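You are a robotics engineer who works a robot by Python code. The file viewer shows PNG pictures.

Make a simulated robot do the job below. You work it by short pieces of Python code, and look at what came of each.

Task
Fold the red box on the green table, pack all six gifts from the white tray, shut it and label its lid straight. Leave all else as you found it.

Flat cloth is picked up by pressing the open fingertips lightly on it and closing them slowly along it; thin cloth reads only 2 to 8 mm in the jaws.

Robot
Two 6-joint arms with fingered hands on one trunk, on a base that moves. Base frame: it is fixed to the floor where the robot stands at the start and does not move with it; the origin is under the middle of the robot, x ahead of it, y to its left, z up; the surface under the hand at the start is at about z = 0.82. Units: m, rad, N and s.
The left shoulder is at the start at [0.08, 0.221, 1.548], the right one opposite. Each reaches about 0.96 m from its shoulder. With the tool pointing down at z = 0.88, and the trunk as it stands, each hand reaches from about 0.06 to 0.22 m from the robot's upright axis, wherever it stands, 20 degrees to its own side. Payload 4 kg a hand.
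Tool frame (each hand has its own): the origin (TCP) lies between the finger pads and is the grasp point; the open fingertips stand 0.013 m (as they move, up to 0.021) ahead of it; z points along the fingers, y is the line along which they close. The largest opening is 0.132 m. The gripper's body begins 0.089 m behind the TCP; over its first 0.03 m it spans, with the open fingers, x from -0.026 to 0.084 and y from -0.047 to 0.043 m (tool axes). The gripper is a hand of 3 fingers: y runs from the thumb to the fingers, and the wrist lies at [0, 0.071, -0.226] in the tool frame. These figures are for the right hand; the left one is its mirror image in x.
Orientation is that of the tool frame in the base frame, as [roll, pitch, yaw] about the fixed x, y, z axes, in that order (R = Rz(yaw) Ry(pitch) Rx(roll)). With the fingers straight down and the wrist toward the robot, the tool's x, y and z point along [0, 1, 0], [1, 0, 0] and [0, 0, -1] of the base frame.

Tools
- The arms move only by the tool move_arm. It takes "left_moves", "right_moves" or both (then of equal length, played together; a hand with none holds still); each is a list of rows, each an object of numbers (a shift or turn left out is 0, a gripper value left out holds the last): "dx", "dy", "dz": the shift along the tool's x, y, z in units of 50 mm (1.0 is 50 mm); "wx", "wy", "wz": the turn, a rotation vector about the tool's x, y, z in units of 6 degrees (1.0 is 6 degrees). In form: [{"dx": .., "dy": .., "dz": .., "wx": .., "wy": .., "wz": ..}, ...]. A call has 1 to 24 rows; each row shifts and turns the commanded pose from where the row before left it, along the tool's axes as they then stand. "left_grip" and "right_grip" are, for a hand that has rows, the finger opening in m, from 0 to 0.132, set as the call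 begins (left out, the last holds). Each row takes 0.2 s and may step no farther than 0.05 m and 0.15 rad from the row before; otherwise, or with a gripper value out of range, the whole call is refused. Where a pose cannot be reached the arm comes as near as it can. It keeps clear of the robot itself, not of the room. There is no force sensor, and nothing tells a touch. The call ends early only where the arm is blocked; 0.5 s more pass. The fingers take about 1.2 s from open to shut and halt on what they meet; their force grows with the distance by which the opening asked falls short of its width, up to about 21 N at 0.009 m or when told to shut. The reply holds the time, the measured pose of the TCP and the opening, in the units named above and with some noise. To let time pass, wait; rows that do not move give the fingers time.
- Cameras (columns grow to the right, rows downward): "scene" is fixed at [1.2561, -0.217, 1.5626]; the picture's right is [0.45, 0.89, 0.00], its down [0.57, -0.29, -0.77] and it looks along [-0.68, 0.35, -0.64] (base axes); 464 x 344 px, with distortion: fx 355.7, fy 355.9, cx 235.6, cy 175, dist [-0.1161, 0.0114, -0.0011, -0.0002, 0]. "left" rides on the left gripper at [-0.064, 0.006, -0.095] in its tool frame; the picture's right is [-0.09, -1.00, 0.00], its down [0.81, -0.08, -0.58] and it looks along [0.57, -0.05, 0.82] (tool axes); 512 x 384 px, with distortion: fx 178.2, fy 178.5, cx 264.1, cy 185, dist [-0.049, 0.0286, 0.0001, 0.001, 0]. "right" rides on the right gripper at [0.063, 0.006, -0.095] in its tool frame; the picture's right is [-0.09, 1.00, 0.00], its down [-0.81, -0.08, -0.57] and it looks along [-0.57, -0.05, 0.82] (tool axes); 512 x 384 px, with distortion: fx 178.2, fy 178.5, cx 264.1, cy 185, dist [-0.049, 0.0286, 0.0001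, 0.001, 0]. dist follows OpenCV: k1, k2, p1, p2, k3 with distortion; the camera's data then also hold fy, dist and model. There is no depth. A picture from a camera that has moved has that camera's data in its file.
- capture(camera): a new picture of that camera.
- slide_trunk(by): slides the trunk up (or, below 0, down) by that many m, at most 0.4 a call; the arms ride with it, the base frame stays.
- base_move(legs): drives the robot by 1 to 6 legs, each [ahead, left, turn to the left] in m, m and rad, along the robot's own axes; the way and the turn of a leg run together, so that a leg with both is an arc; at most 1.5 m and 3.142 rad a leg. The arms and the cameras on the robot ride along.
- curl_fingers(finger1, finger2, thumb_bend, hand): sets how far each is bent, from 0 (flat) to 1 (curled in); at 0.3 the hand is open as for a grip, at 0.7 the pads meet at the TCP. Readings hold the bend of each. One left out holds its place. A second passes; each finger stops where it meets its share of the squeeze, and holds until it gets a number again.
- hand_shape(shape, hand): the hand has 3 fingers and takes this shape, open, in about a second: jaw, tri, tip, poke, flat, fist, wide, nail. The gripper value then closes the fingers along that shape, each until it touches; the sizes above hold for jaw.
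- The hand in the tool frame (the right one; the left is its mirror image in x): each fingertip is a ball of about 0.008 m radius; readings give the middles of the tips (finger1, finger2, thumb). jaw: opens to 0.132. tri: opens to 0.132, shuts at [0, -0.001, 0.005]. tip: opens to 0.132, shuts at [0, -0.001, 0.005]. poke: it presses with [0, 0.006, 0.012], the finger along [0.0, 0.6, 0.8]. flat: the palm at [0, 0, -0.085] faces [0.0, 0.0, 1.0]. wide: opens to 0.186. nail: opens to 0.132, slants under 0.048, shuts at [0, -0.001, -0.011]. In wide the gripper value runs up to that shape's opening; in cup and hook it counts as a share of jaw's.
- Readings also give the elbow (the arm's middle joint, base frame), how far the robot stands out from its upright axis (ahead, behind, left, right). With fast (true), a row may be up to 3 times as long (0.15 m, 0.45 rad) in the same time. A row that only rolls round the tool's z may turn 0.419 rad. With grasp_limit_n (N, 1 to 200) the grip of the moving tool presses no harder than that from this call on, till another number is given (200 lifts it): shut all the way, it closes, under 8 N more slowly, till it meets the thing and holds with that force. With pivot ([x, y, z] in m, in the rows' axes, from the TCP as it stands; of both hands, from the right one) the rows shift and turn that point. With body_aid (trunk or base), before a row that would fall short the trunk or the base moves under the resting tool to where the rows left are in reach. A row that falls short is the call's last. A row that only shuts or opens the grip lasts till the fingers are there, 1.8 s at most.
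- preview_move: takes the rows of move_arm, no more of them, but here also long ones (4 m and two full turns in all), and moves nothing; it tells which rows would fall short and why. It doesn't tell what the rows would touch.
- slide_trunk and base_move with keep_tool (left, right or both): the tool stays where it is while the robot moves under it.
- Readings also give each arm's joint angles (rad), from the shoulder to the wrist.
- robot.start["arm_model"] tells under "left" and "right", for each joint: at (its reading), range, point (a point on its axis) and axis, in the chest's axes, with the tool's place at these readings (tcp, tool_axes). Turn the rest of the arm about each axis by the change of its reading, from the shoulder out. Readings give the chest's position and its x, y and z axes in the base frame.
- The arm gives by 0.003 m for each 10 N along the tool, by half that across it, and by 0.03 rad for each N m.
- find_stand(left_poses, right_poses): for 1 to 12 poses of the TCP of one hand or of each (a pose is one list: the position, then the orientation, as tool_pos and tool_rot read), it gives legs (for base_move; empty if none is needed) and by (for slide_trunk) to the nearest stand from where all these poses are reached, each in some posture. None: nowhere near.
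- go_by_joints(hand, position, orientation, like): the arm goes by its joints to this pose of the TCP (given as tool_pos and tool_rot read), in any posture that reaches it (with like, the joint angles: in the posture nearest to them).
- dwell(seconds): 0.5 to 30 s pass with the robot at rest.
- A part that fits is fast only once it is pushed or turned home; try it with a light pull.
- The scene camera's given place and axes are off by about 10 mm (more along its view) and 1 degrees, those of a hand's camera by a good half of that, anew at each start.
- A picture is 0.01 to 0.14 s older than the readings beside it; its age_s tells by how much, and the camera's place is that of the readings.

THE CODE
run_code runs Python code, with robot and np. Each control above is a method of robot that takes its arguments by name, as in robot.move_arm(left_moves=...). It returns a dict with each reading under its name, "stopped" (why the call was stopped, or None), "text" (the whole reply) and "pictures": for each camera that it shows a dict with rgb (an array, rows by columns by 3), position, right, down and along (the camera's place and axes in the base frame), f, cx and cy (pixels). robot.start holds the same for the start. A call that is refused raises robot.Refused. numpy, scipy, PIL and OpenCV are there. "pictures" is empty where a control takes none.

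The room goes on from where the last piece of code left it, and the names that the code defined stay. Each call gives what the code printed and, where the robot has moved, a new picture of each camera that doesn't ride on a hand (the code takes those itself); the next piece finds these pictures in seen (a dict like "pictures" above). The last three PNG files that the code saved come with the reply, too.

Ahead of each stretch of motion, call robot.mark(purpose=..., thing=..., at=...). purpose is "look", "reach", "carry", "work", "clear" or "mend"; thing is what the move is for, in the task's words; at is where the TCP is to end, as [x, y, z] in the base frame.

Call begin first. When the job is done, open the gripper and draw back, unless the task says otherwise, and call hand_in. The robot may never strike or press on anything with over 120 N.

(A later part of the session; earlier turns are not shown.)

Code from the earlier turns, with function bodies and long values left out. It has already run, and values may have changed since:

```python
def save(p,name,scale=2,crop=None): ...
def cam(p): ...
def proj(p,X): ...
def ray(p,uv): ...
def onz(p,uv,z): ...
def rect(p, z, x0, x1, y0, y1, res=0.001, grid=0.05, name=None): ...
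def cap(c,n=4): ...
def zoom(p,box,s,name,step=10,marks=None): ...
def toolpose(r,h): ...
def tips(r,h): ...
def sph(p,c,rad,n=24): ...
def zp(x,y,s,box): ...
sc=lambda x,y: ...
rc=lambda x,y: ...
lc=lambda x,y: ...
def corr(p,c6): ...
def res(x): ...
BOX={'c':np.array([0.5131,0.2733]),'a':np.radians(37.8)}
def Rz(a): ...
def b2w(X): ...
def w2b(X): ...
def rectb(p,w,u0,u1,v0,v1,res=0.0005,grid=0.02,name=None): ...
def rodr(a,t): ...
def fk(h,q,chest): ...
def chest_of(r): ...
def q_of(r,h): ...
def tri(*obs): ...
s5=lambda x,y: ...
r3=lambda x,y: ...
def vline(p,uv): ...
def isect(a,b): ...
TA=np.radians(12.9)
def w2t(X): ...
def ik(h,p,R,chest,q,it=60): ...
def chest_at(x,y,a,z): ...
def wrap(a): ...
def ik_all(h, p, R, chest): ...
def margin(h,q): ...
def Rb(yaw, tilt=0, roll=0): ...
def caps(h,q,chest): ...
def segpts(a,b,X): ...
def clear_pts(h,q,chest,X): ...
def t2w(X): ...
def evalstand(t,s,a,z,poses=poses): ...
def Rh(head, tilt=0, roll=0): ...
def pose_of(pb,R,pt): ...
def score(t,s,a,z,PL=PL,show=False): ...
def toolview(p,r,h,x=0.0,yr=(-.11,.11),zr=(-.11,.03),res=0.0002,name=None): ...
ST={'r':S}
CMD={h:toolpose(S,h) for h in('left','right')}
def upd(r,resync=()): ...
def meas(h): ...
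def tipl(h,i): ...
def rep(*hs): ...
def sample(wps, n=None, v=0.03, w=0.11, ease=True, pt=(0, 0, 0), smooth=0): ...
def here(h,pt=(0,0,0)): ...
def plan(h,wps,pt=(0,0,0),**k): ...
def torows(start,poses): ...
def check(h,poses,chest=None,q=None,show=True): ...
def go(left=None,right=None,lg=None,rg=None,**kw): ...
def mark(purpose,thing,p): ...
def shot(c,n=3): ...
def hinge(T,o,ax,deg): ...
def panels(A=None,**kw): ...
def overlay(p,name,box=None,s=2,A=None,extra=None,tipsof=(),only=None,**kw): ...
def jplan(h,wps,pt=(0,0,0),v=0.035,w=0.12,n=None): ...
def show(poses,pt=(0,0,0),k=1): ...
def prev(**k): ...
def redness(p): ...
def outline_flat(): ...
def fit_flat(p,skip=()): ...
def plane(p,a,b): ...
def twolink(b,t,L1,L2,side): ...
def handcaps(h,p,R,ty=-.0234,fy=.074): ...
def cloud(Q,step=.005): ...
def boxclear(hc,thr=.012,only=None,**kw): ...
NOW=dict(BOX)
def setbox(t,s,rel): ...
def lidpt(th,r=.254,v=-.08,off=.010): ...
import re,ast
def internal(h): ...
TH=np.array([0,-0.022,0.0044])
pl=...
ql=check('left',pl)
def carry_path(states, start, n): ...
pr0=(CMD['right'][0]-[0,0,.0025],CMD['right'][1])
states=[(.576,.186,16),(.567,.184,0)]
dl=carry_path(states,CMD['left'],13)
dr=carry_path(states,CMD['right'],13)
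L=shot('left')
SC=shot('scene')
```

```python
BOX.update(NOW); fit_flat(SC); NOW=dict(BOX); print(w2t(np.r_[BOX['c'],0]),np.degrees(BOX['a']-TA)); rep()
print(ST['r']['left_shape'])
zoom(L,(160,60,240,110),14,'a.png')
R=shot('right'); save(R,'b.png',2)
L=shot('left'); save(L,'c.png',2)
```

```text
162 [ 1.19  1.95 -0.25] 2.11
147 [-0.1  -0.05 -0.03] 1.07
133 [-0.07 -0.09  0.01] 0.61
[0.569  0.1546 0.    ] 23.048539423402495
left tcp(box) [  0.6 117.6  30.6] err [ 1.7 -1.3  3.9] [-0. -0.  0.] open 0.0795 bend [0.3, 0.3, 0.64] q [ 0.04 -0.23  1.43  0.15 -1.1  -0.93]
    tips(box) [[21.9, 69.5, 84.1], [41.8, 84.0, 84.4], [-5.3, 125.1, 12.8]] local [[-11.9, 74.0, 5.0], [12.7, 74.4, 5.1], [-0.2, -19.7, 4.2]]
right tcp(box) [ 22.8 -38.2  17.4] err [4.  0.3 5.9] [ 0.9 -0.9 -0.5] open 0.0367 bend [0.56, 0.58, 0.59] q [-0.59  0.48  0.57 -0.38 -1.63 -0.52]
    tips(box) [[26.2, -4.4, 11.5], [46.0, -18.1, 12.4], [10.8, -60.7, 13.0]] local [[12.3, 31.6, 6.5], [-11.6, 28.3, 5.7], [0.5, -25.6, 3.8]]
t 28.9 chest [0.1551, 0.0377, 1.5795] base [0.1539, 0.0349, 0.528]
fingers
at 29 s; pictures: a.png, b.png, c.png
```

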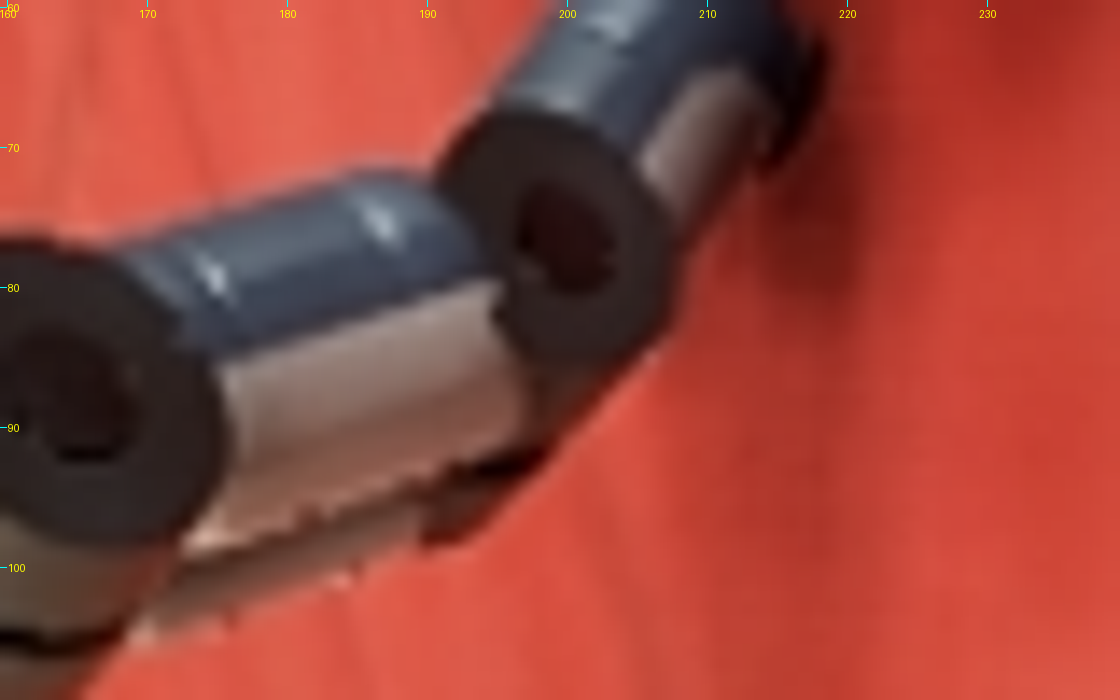

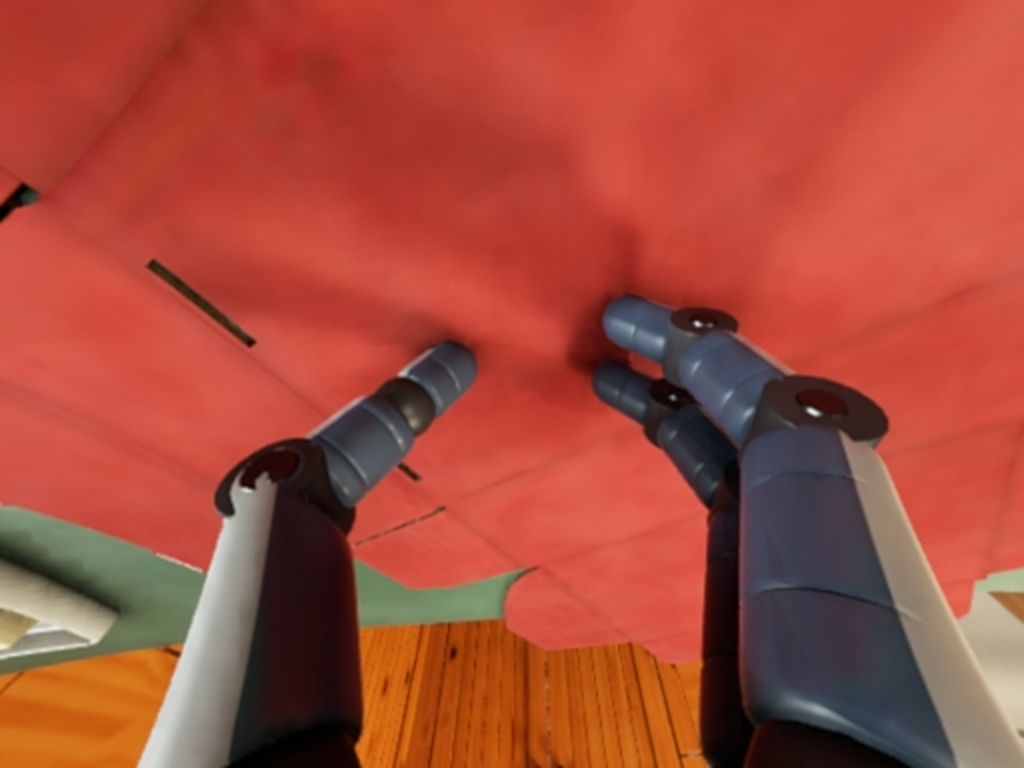

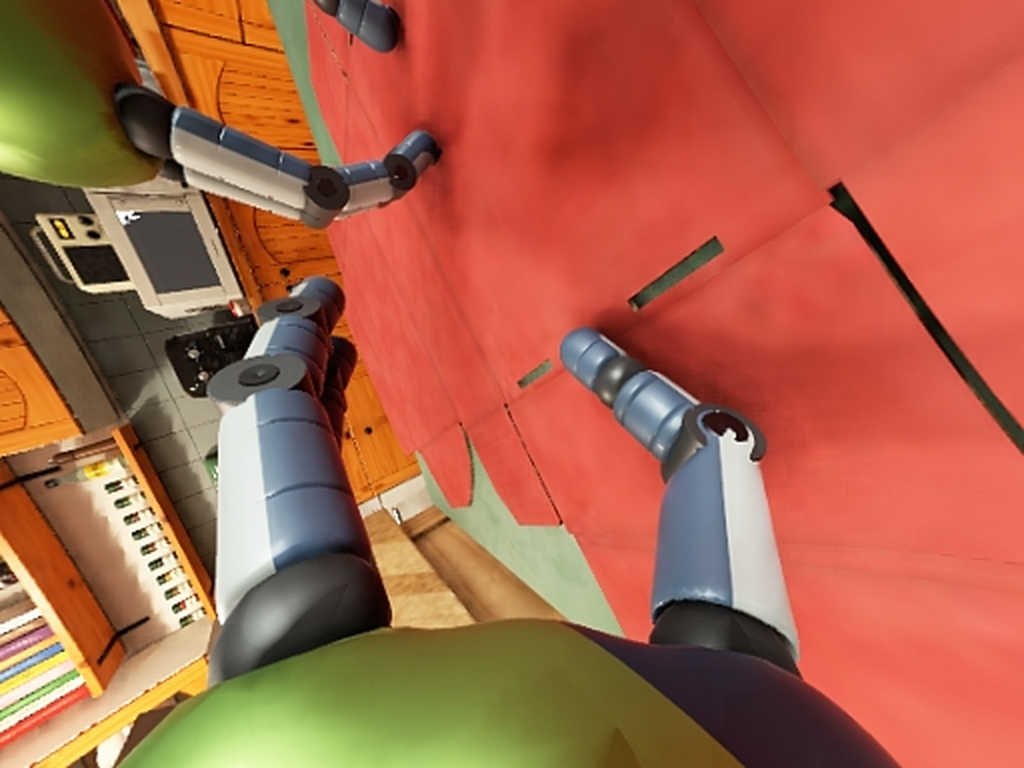

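```python
pl=plan('left',[((-.01,.115,.05),Rh(-45,45)),((-.09,.09,.055),Rh(-15,22)),((-.15,.07,.04),Rh(0,9))],smooth=1); check('left',pl); prev(left=pl)
pr=plan('right',[((.02,-.039,.03),Rh(66,0)),((.025,-.042,.03),Rh(88,0)),((.025,-.042,.024),Rh(88,0))],n=len(pl)-2,smooth=1); check('right',pr); prev(right=pr)
pr=pr+[pose_of((.025,-.042,.018),Rh(88,0),(0,0,0)),pose_of((.025,-.042,.0115),Rh(88,0),(0,0,0))]
mark('mend','red box: front wall, firmer hold on the floor',pl[-1][0])
go(left=pl[:3],right=pr[:3]); go(left=pl[3:],right=pr[3:],rg=0.132); rep()
r=robot.hand_shape(shape='nail',hand='left'); upd(r)
pl=plan('left',[((-.148,.07,.021),Rh(0,9))],n=5); mark('reach','red box: front wall',pl[-1][0])
go(left=pl,lg=0.046); rep()
L=shot('left'); toolview(L,ST['r'],'left',name='a.png'); overlay(L,'b.png',(150,80,420,300),5,tipsof=('left',))
```

```text
left 13 rows: ik err 0.0000 margin 0.22 max step 0.16 stand clear 0.129 (row 12) min|q6| 1.13 end q [-0.52 -0.23  1.58  0.32 -1.79  0.62]
every row is in reach
left 
right 11 rows: ik err 0.0000 margin 0.33 max step 0.10 stand clear 0.084 (row 9) min|q6| 1.55 end q [-0.62  0.4   0.73 -0.58 -1.55 -0.87]
every row is in reach
right 
left tcp(box) [-149.8   66.5   40. ] err [ 0.2 -3.5 -0. ] [ 0.1  0.1 -0. ] open 0.0817 bend [0.3, 0.3, 0.63] q [-0.55 -0.23  1.58  0.32 -1.78  0.65]
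    tips(box) [[-75.9, 54.6, 46.4], [-75.5, 79.2, 46.4], [-170.3, 66.1, 31.2]] local [[-11.9, 74.0, 5.0], [12.7, 74.4, 5.1], [-0.4, -21.6, 5.5]]
right tcp(box) [ 23.2 -43.3  15.5] err [-1.8 -1.3  4. ] [ 0.1 -0.1 -0.1] open 0.1315 bend [0.3, 0.3, 0.29] q [-0.62  0.39  0.72 -0.57 -1.53 -0.86]
    tips(box) [[13.9, 31.4, 10.5], [37.8, 30.7, 10.9], [20.2, -119.6, 11.9]] local [[12.0, 74.3, 5.2], [-11.9, 74.5, 4.8], [0.3, -76.4, 3.4]]
t 33.5 chest [0.1555, 0.0383, 1.5797] base [0.1539, 0.0348, 0.528]
left tcp(box) [-145.4   67.    22.4] err [ 2.6 -3.   1.4] [ 0.  0. -0.] open 0.0553 bend [0.56, 0.56, 0.48] q [-0.54 -0.21  1.51  0.32 -1.74  0.62]
    tips(box) [[-112.6, 54.6, 33.5], [-113.1, 78.8, 34.1], [-181.4, 67.3, 24.4]] local [[-12.4, 34.1, -5.9], [11.8, 33.7, -6.5], [0.3, -35.3, -7.6]]
right tcp(box) [ 23.  -43.3  15.8] err [-2.  -1.3  4.3] [ 0.1 -0.  -0.1] open 0.1317 bend [0.3, 0.3, 0.28] q [-0.62  0.39  0.72 -0.57 -1.53 -0.86]
    tips(box) [[12.8, 31.0, 10.5], [37.6, 30.7, 11.2], [20.6, -118.6, 12.1]] local [[12.9, 73.9, 5.5], [-11.9, 74.5, 4.8], [-0.3, -75.3, 3.5]]
t 35.9 chest [0.1553, 0.0382, 1.5796] base [0.1539, 0.0349, 0.528]
at 36 s; pictures: scene, a.png, b.png
```

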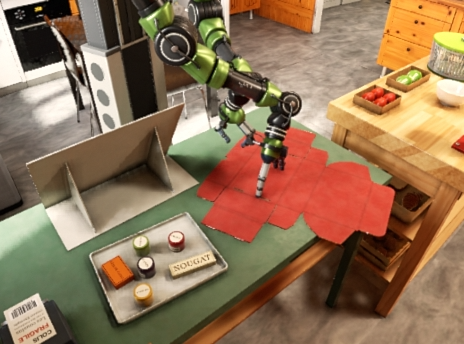

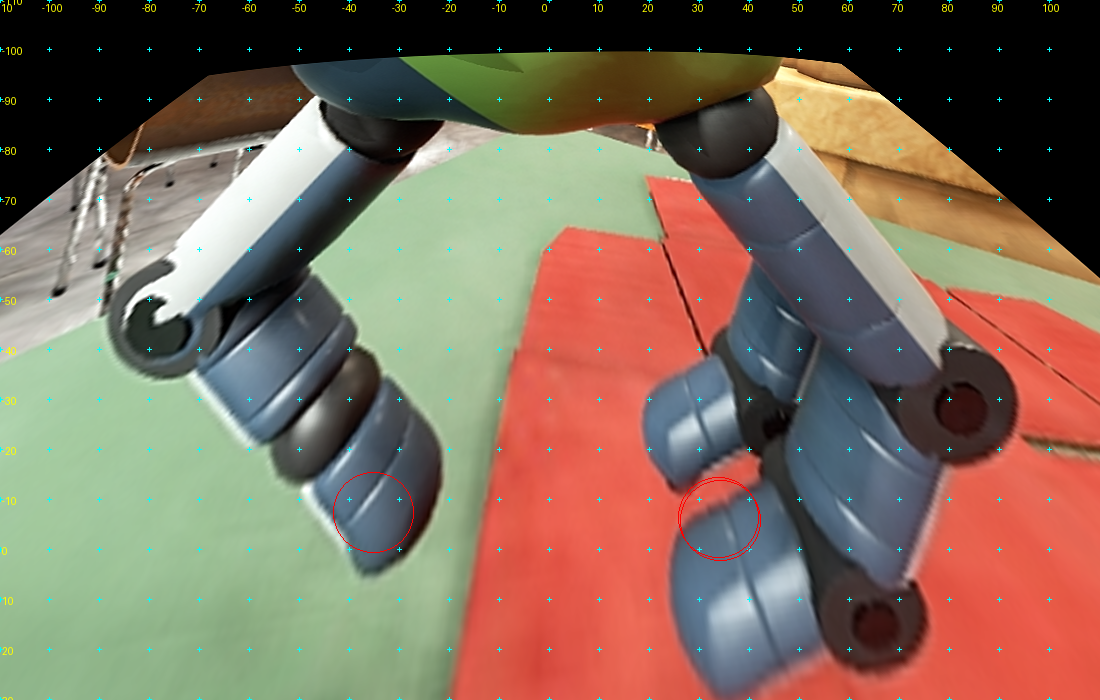

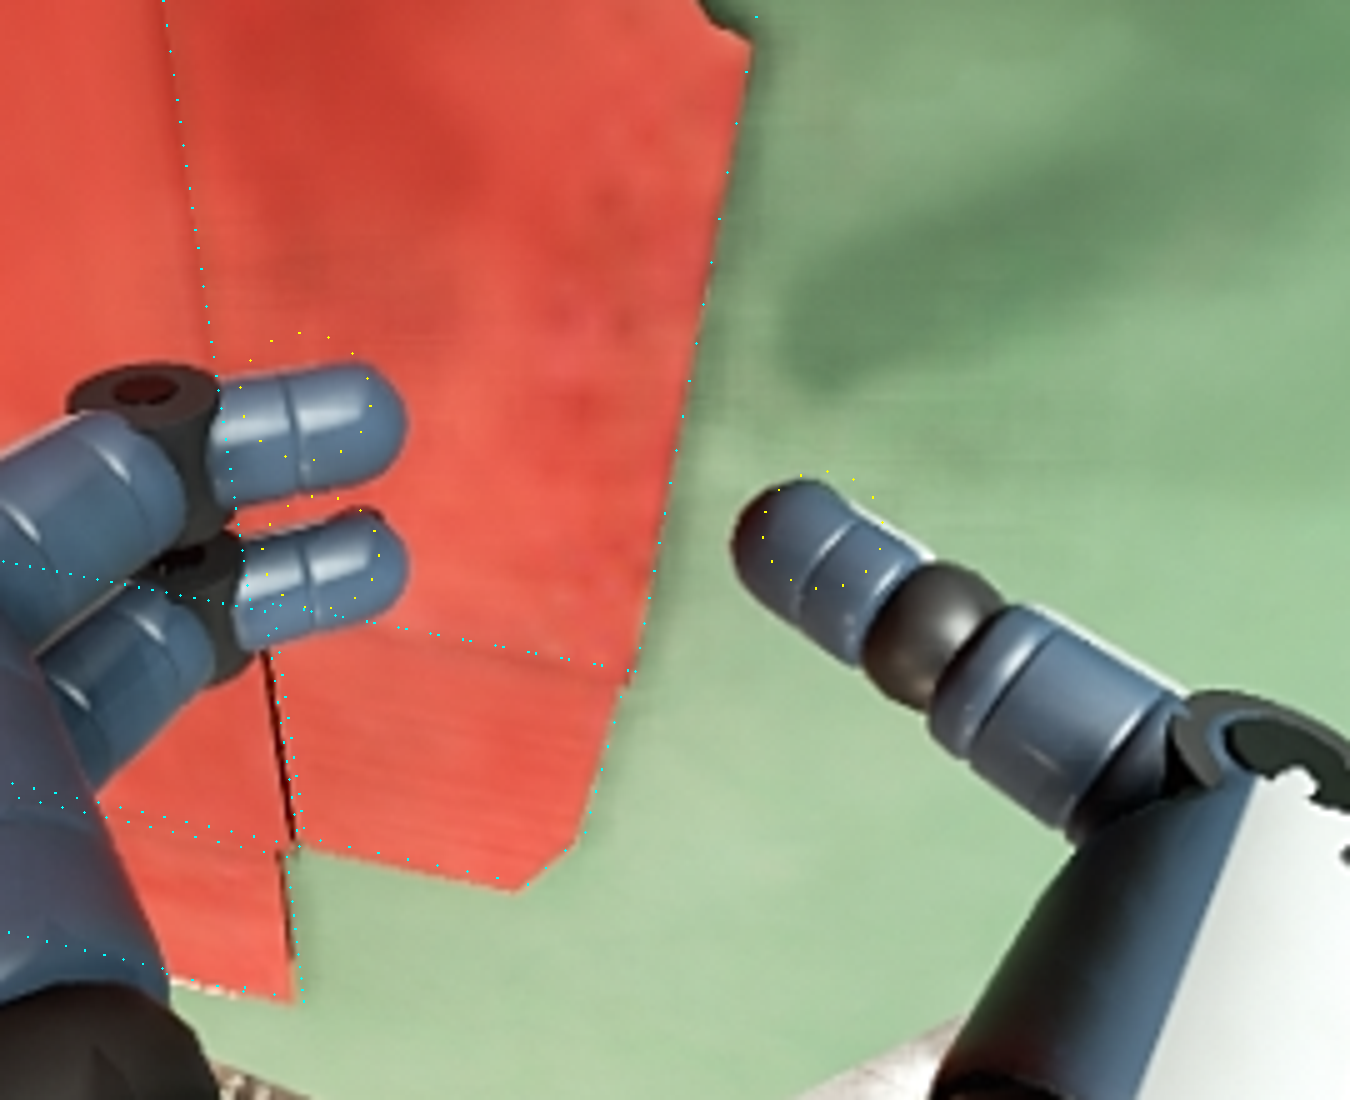

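```python
NT=np.array([0,-.031,-.008])
pl=plan('left',[((-.176,.07,.012),Rh(0,9)),((-.174,.07,.007),Rh(0,9))],pt=NT,n=3,ease=False)
mark('reach','red box: front wall',pl[-1][0])
go(left=pl,right=[(CMD['right'][0]-[0,0,.0015],CMD['right'][1])]); rep()
pl=plan('left',[((-.157,.07,.007),Rh(0,9))],pt=NT,n=4,ease=False)
mark('work','red box: front wall',pl[-1][0])
go(left=pl); rep()
L=shot('left'); overlay(L,'b.png',(150,80,420,300),5,tipsof=('left',))
SC=shot('scene'); overlay(SC,'c.png',(180,80,410,260),6,tipsof=('left','right'))
```

```text
left tcp(box) [-142.7   66.4    4.7] err [-0.6 -3.6  0.8] [ 0.  0. -0.] open 0.047 bend [0.6, 0.6, 0.48] q [-0.53 -0.18  1.42  0.31 -1.69  0.6 ]
    tips(box) [[-113.4, 54.3, 20.4], [-113.8, 78.8, 20.0], [-176.6, 66.7, 11.2]] local [[-12.1, 31.4, -10.9], [12.4, 31.0, -10.6], [0.3, -32.4, -11.7]]
right tcp(box) [ 24.2 -43.8  14.5] err [-0.8 -1.8  4.5] [ 0.1 -0.   0.1] open 0.1302 bend [0.29, 0.29, 0.31] q [-0.62  0.4   0.7  -0.58 -1.52 -0.86]
    tips(box) [[15.1, 30.7, 9.9], [38.6, 30.2, 9.4], [21.9, -119.0, 10.8]] local [[11.6, 74.1, 4.8], [-11.9, 74.4, 5.3], [-0.3, -75.3, 3.5]]
t 37.4 chest [0.154, 0.0381, 1.5801] base [0.1539, 0.0349, 0.528]
left tcp(box) [-126.8   68.4    5.7] err [-1.7 -1.6  1.8] [0.2 0.4 0. ] open 0.0474 bend [0.6, 0.6, 0.48] q [-0.49 -0.14  1.39  0.3  -1.71  0.56]
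    tips(box) [[-97.4, 56.3, 21.2], [-97.7, 80.8, 20.9], [-161.4, 68.8, 13.1]] local [[-12.1, 31.4, -10.9], [12.4, 31.0, -10.6], [0.4, -33.1, -12.5]]
right tcp(box) [ 23.5 -42.8  16.1] err [-1.5 -0.8  6.1] [ 0.2 -0.1 -0.1] open 0.1322 bend [0.3, 0.3, 0.24] q [-0.62  0.4   0.7  -0.57 -1.52 -0.86]
    tips(box) [[14.6, 31.5, 10.7], [38.7, 30.2, 10.1], [20.8, -118.4, 11.1]] local [[11.6, 73.9, 5.6], [-12.5, 73.5, 6.3], [0.0, -75.7, 4.7]]
t 38.8 chest [0.1537, 0.0379, 1.5805] base [0.1539, 0.0348, 0.528]
at 39 s; pictures: scene, b.png, c.png
```

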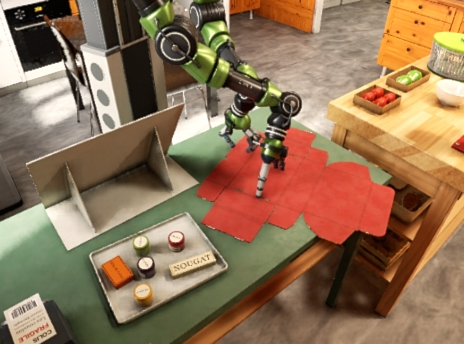

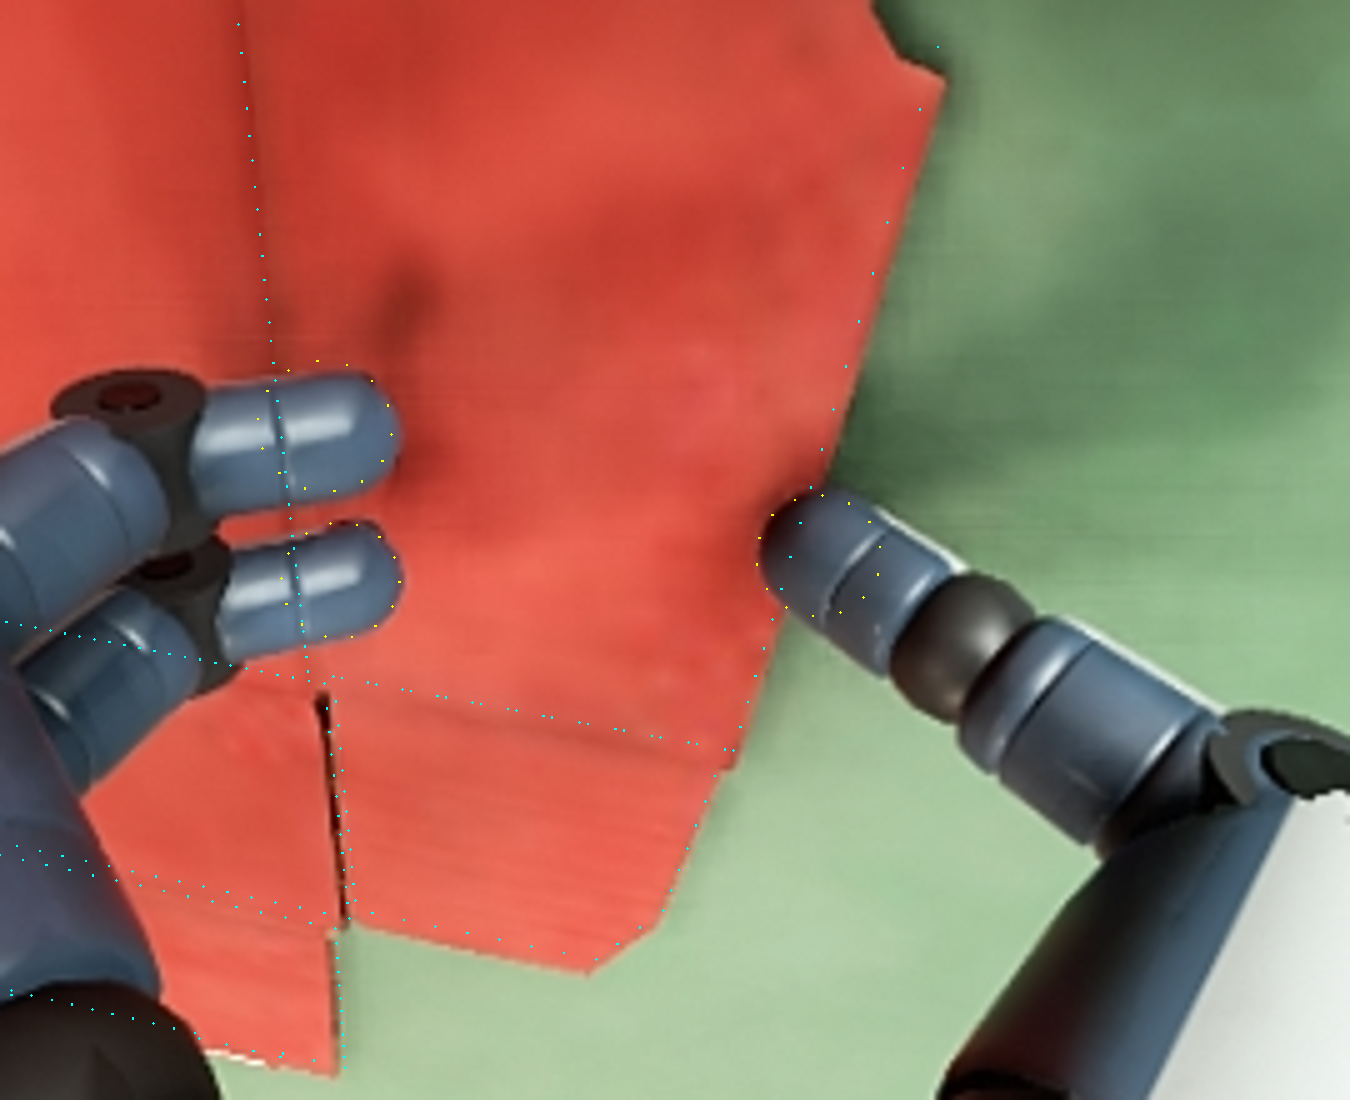

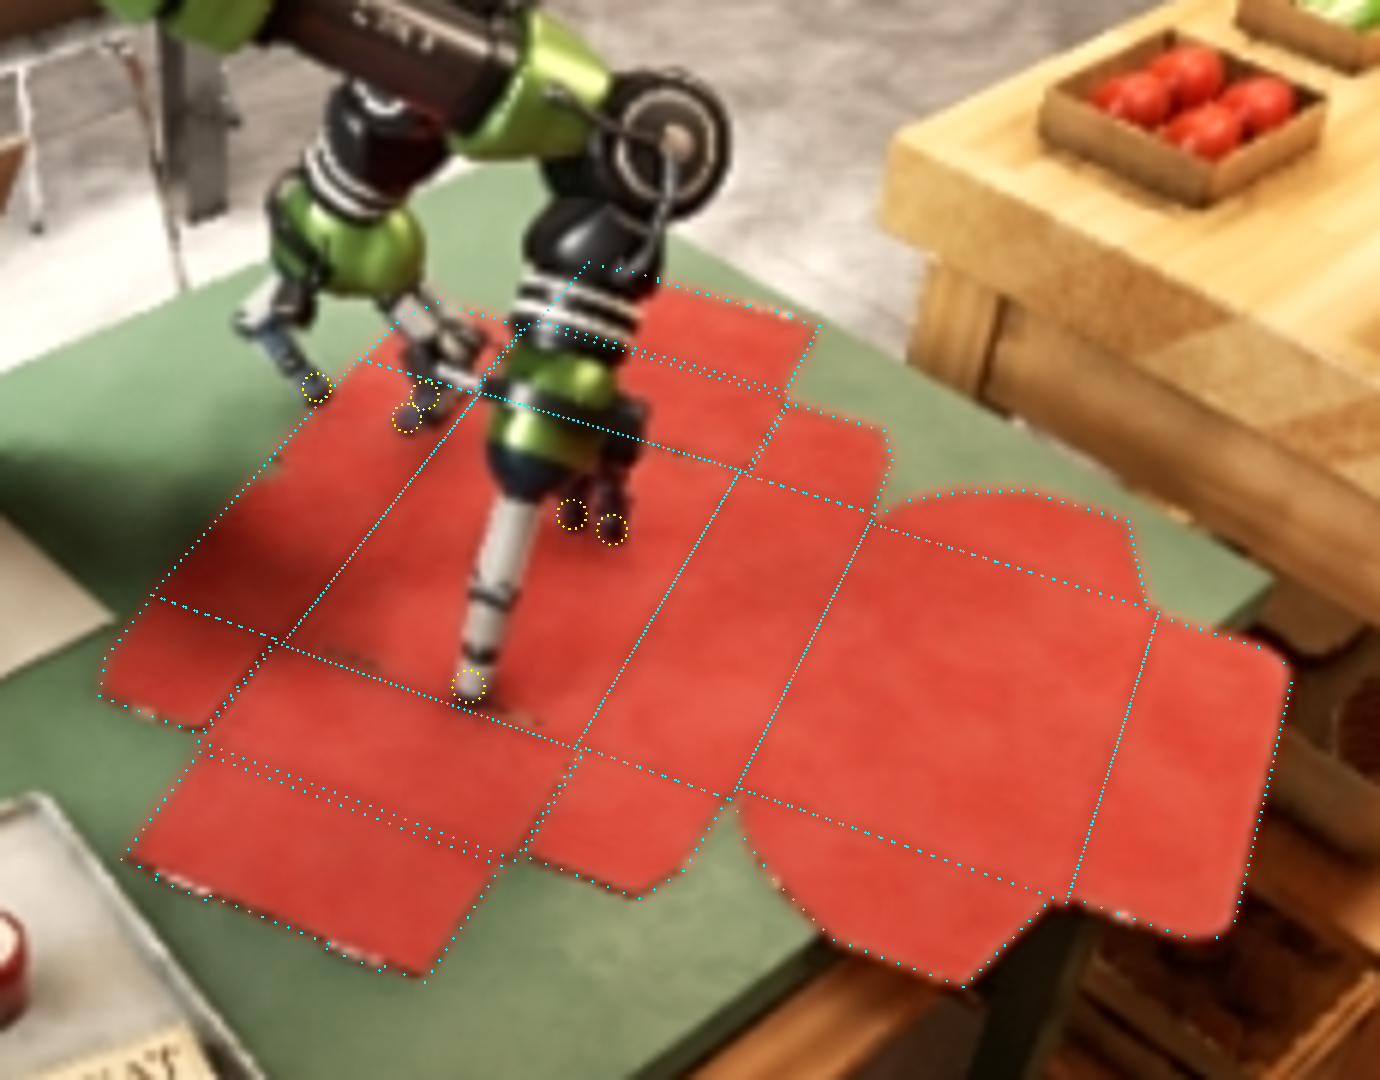

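```python
NT=np.array([0,-.032,-.0117])
p=w2b(here('left',NT)[0]); print(p)
pl=plan('left',[((p[0]+.001,.07,p[2]+.009),Rh(0,9))],pt=NT,n=2,ease=False)
mark('work','red box: front wall',pl[-1][0])
go(left=pl); rep('left')
L=shot('left'); overlay(L,'b.png',(150,80,420,300),5,tipsof=('left',))
```

```text
[-0.1586  0.07    0.0105]
left tcp(box) [-124.7   67.5   14.1] err [-0.6 -2.5  1.2] [0.1 0.1 0. ] open 0.0452 bend [0.6, 0.6, 0.48] q [-0.49 -0.16  1.43  0.29 -1.73  0.57]
    tips(box) [[-95.4, 55.5, 29.7], [-95.7, 80.0, 29.4], [-156.7, 67.3, 21.9]] local [[-12.1, 31.4, -10.9], [12.4, 31.0, -10.6], [-0.2, -30.4, -12.6]]
t 40.0 chest [0.1553, 0.038, 1.5801] base [0.154, 0.0349, 0.528]
at 40 s; pictures: scene, b.png
```

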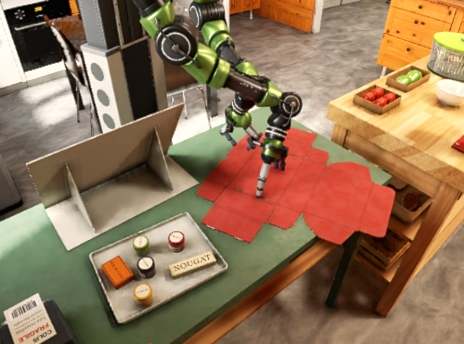

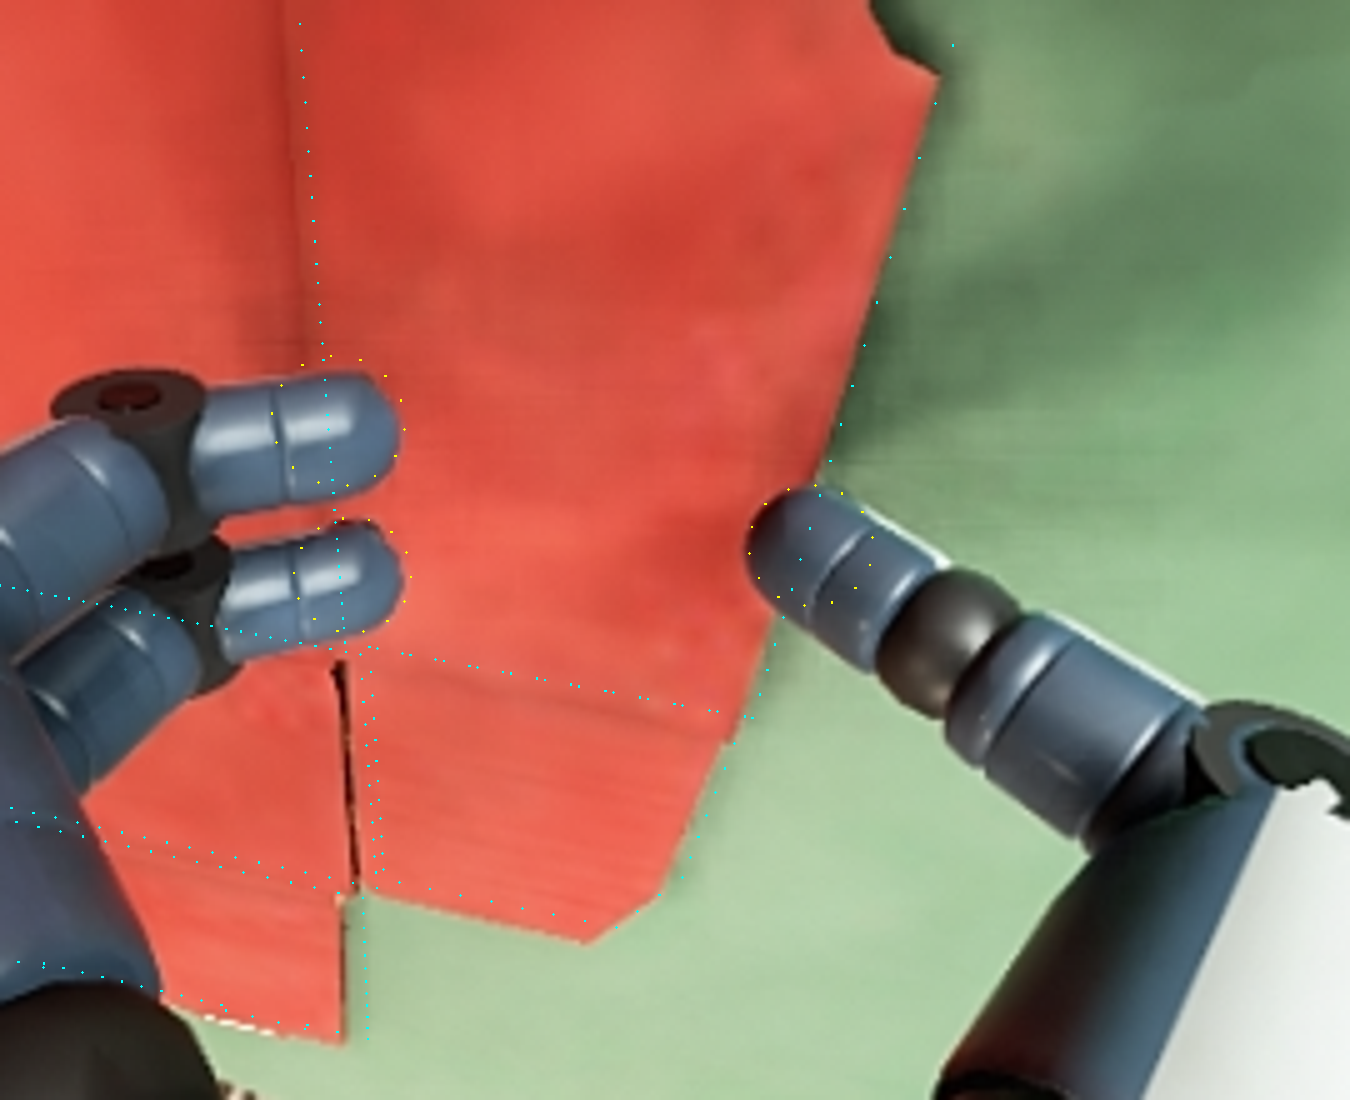

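```python
pl=plan('left',[((-.172,.07,.017),Rh(0,9)),((-.174,.07,.0055),Rh(0,9))],pt=NT,n=4,ease=False)
mark('mend','red box: front wall',pl[-1][0])
go(left=pl); rep('left')
pl=plan('left',[((-.155,.07,.0055),Rh(0,9))],pt=NT,n=5,ease=False)
mark('work','red box: front wall',pl[-1][0])
go(left=pl); rep()
L=shot('left'); overlay(L,'b.png',(150,80,420,300),5,tipsof=('left',))
SC=shot('scene'); overlay(SC,'c.png',(180,80,410,260),6,tipsof=('left','right'))
```

```text
left tcp(box) [-141.4   68.     2.5] err [-0.8 -2.   3.5] [ 0.   0.5 -0.2] open 0.0463 bend [0.6, 0.6, 0.48] q [-0.52 -0.17  1.41  0.31 -1.69  0.58]
    tips(box) [[-112.0, 55.8, 17.9], [-112.3, 80.3, 17.6], [-173.4, 68.3, 11.6]] local [[-12.1, 31.4, -10.9], [12.4, 31.0, -10.6], [0.2, -30.3, -13.7]]
t 41.5 chest [0.1546, 0.0373, 1.5803] base [0.1539, 0.0349, 0.528]
left tcp(box) [-126.7   66.2    4.9] err [-5.1 -3.8  5.9] [ 0.1  1.1 -0.2] open 0.0477 bend [0.6, 0.6, 0.48] q [-0.49 -0.13  1.38  0.3  -1.72  0.56]
    tips(box) [[-97.1, 54.0, 20.0], [-97.4, 78.5, 19.7], [-161.8, 66.4, 11.0]] local [[-12.1, 31.4, -10.9], [12.4, 31.0, -10.6], [0.1, -34.0, -10.9]]
right tcp(box) [ 23.4 -43.5  15.2] err [-1.6 -1.5  5.2] [ 0.2 -0.3 -0.1] open 0.1317 bend [0.3, 0.3, 0.3] q [-0.62  0.4   0.7  -0.58 -1.52 -0.85]
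    tips(box) [[14.4, 30.5, 9.6], [37.7, 29.3, 10.4], [21.6, -118.1, 10.8]] local [[11.7, 73.6, 5.8], [-11.6, 73.2, 5.1], [-0.8, -74.7, 4.1]]
t 43.1 chest [0.154, 0.0368, 1.5786] base [0.1539, 0.0348, 0.528]
at 43 s; pictures: scene, b.png, c.png
```

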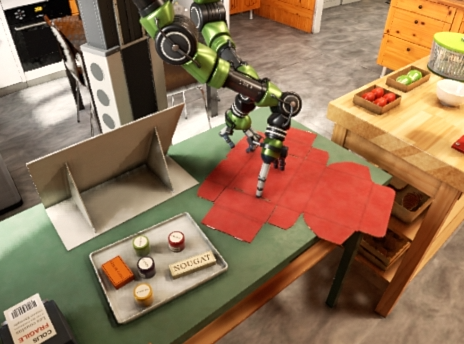

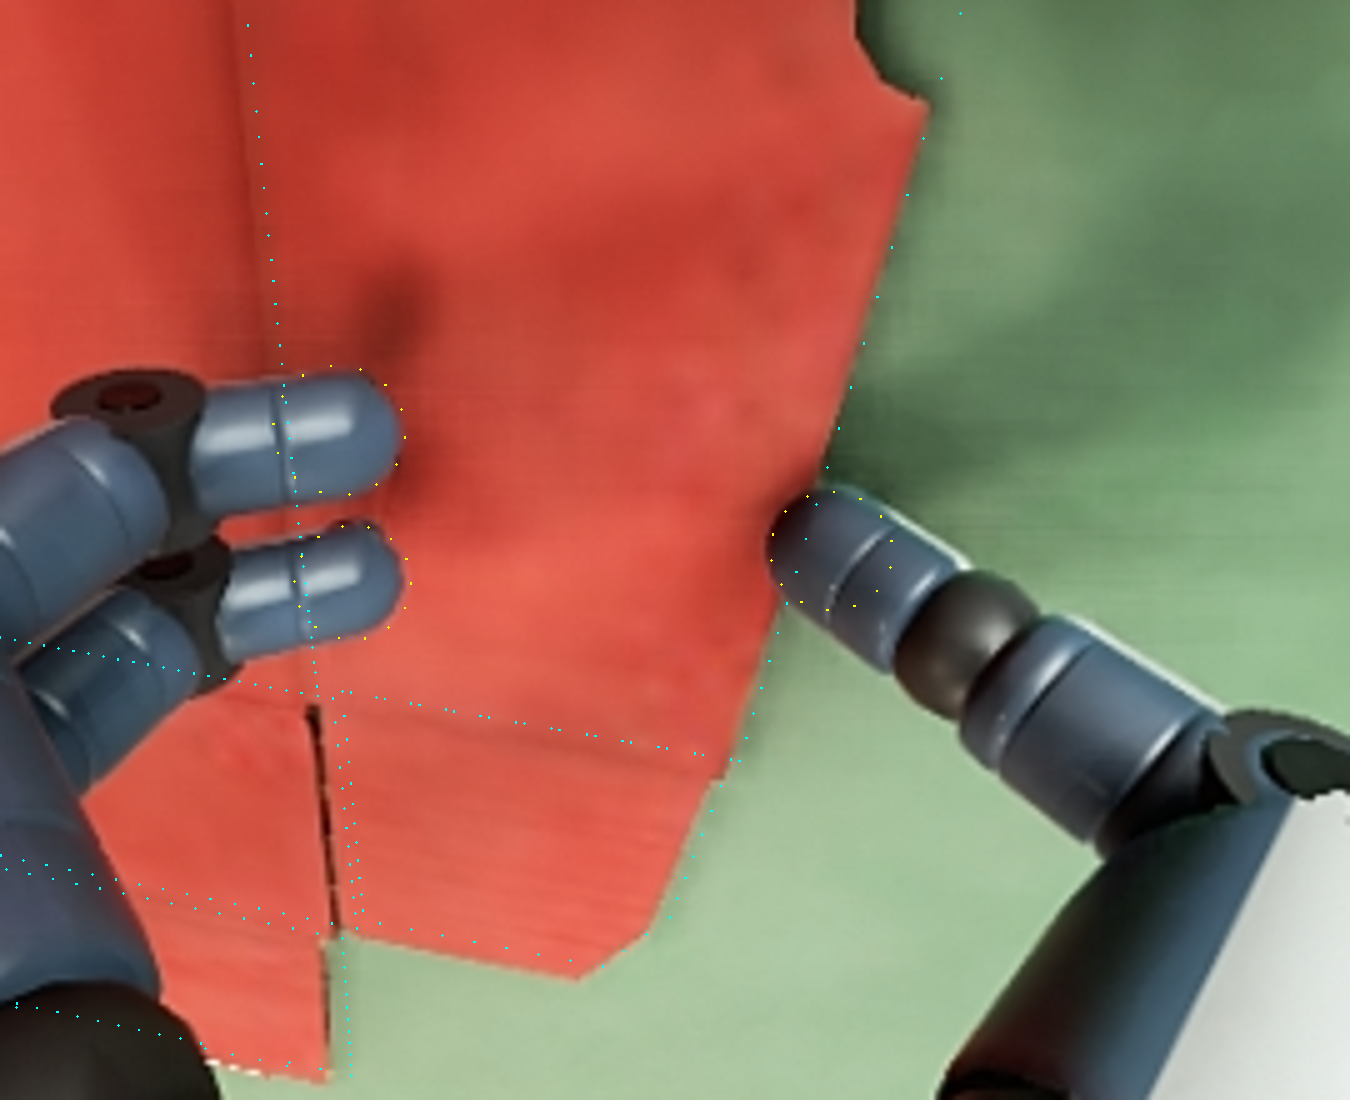

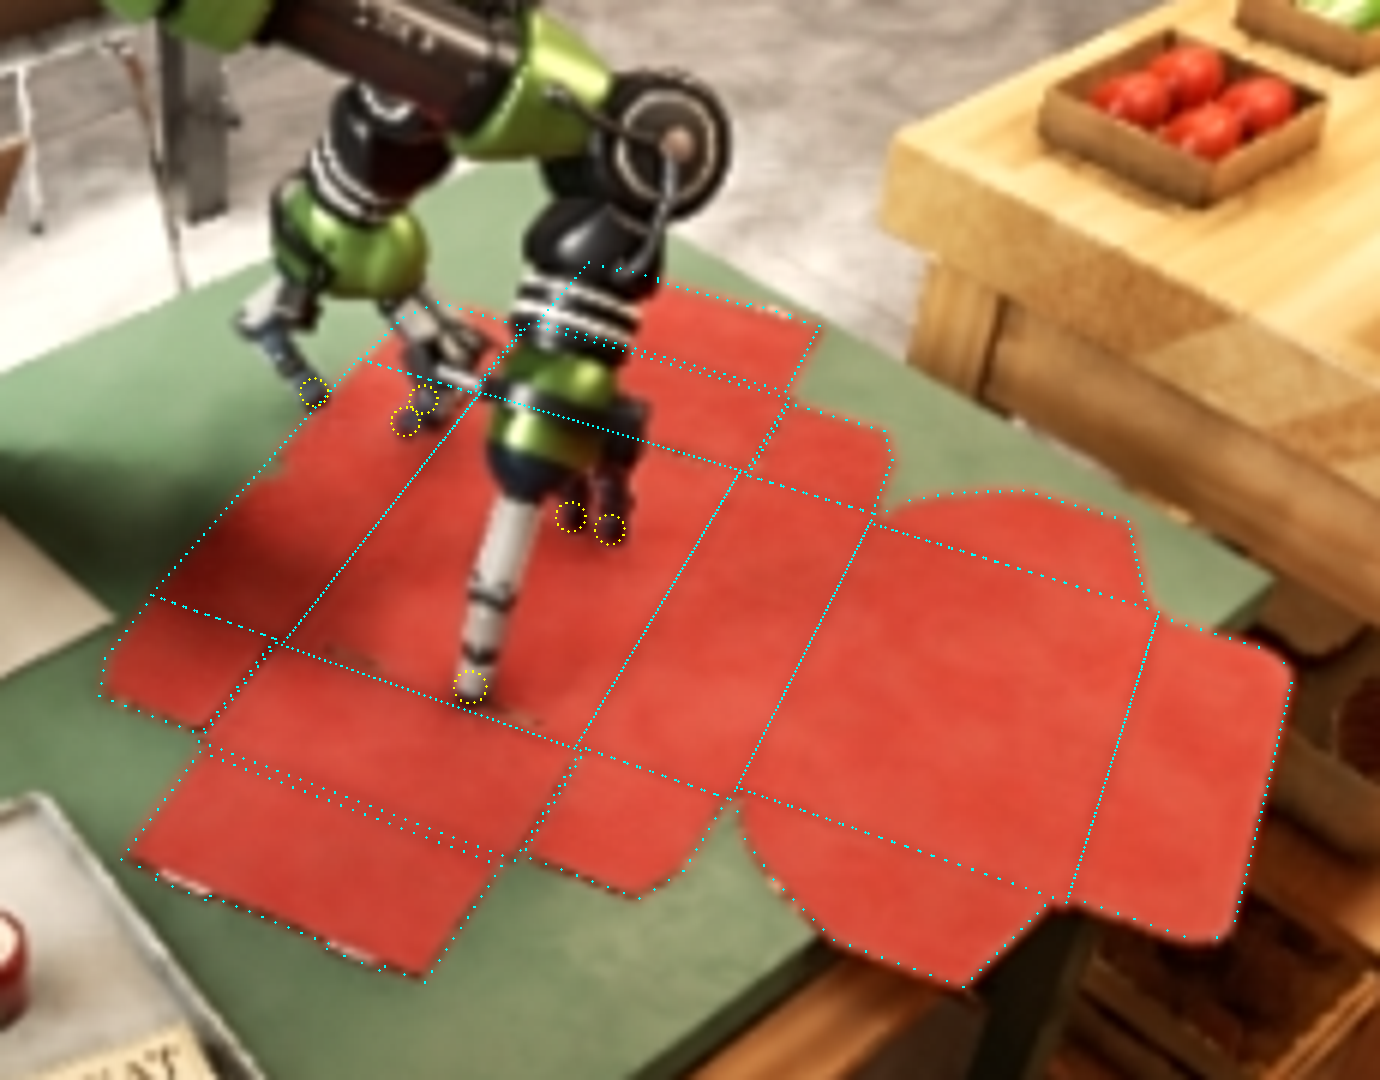

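```python
pl=plan('left',[((-.155,.07,.011),Rh(0,9)),((-.1545,.07,.018),Rh(0,9))],pt=NT,n=5,ease=False)
mark('work','red box: front wall',pl[-1][0])
go(left=pl); rep('left')
L=shot('left'); overlay(L,'b.png',(150,80,420,300),5,tipsof=('left',))
SC=shot('scene'); overlay(SC,'c.png',(190,100,310,210),10,tipsof=('left','right'))
```

```text
left tcp(box) [-122.4   68.2   12.1] err [-1.3 -1.8  0.6] [ 0.2  0.3 -0.2] open 0.0464 bend [0.6, 0.6, 0.48] q [-0.49 -0.15  1.41  0.29 -1.73  0.56]
    tips(box) [[-93.1, 55.9, 27.6], [-93.3, 80.4, 27.3], [-155.7, 69.1, 18.6]] local [[-12.1, 31.4, -10.9], [12.4, 31.0, -10.6], [0.8, -31.9, -11.5]]
t 44.8 chest [0.1556, 0.0391, 1.5805] base [0.1539, 0.0349, 0.528]
at 45 s; pictures: scene, b.png, c.png
```

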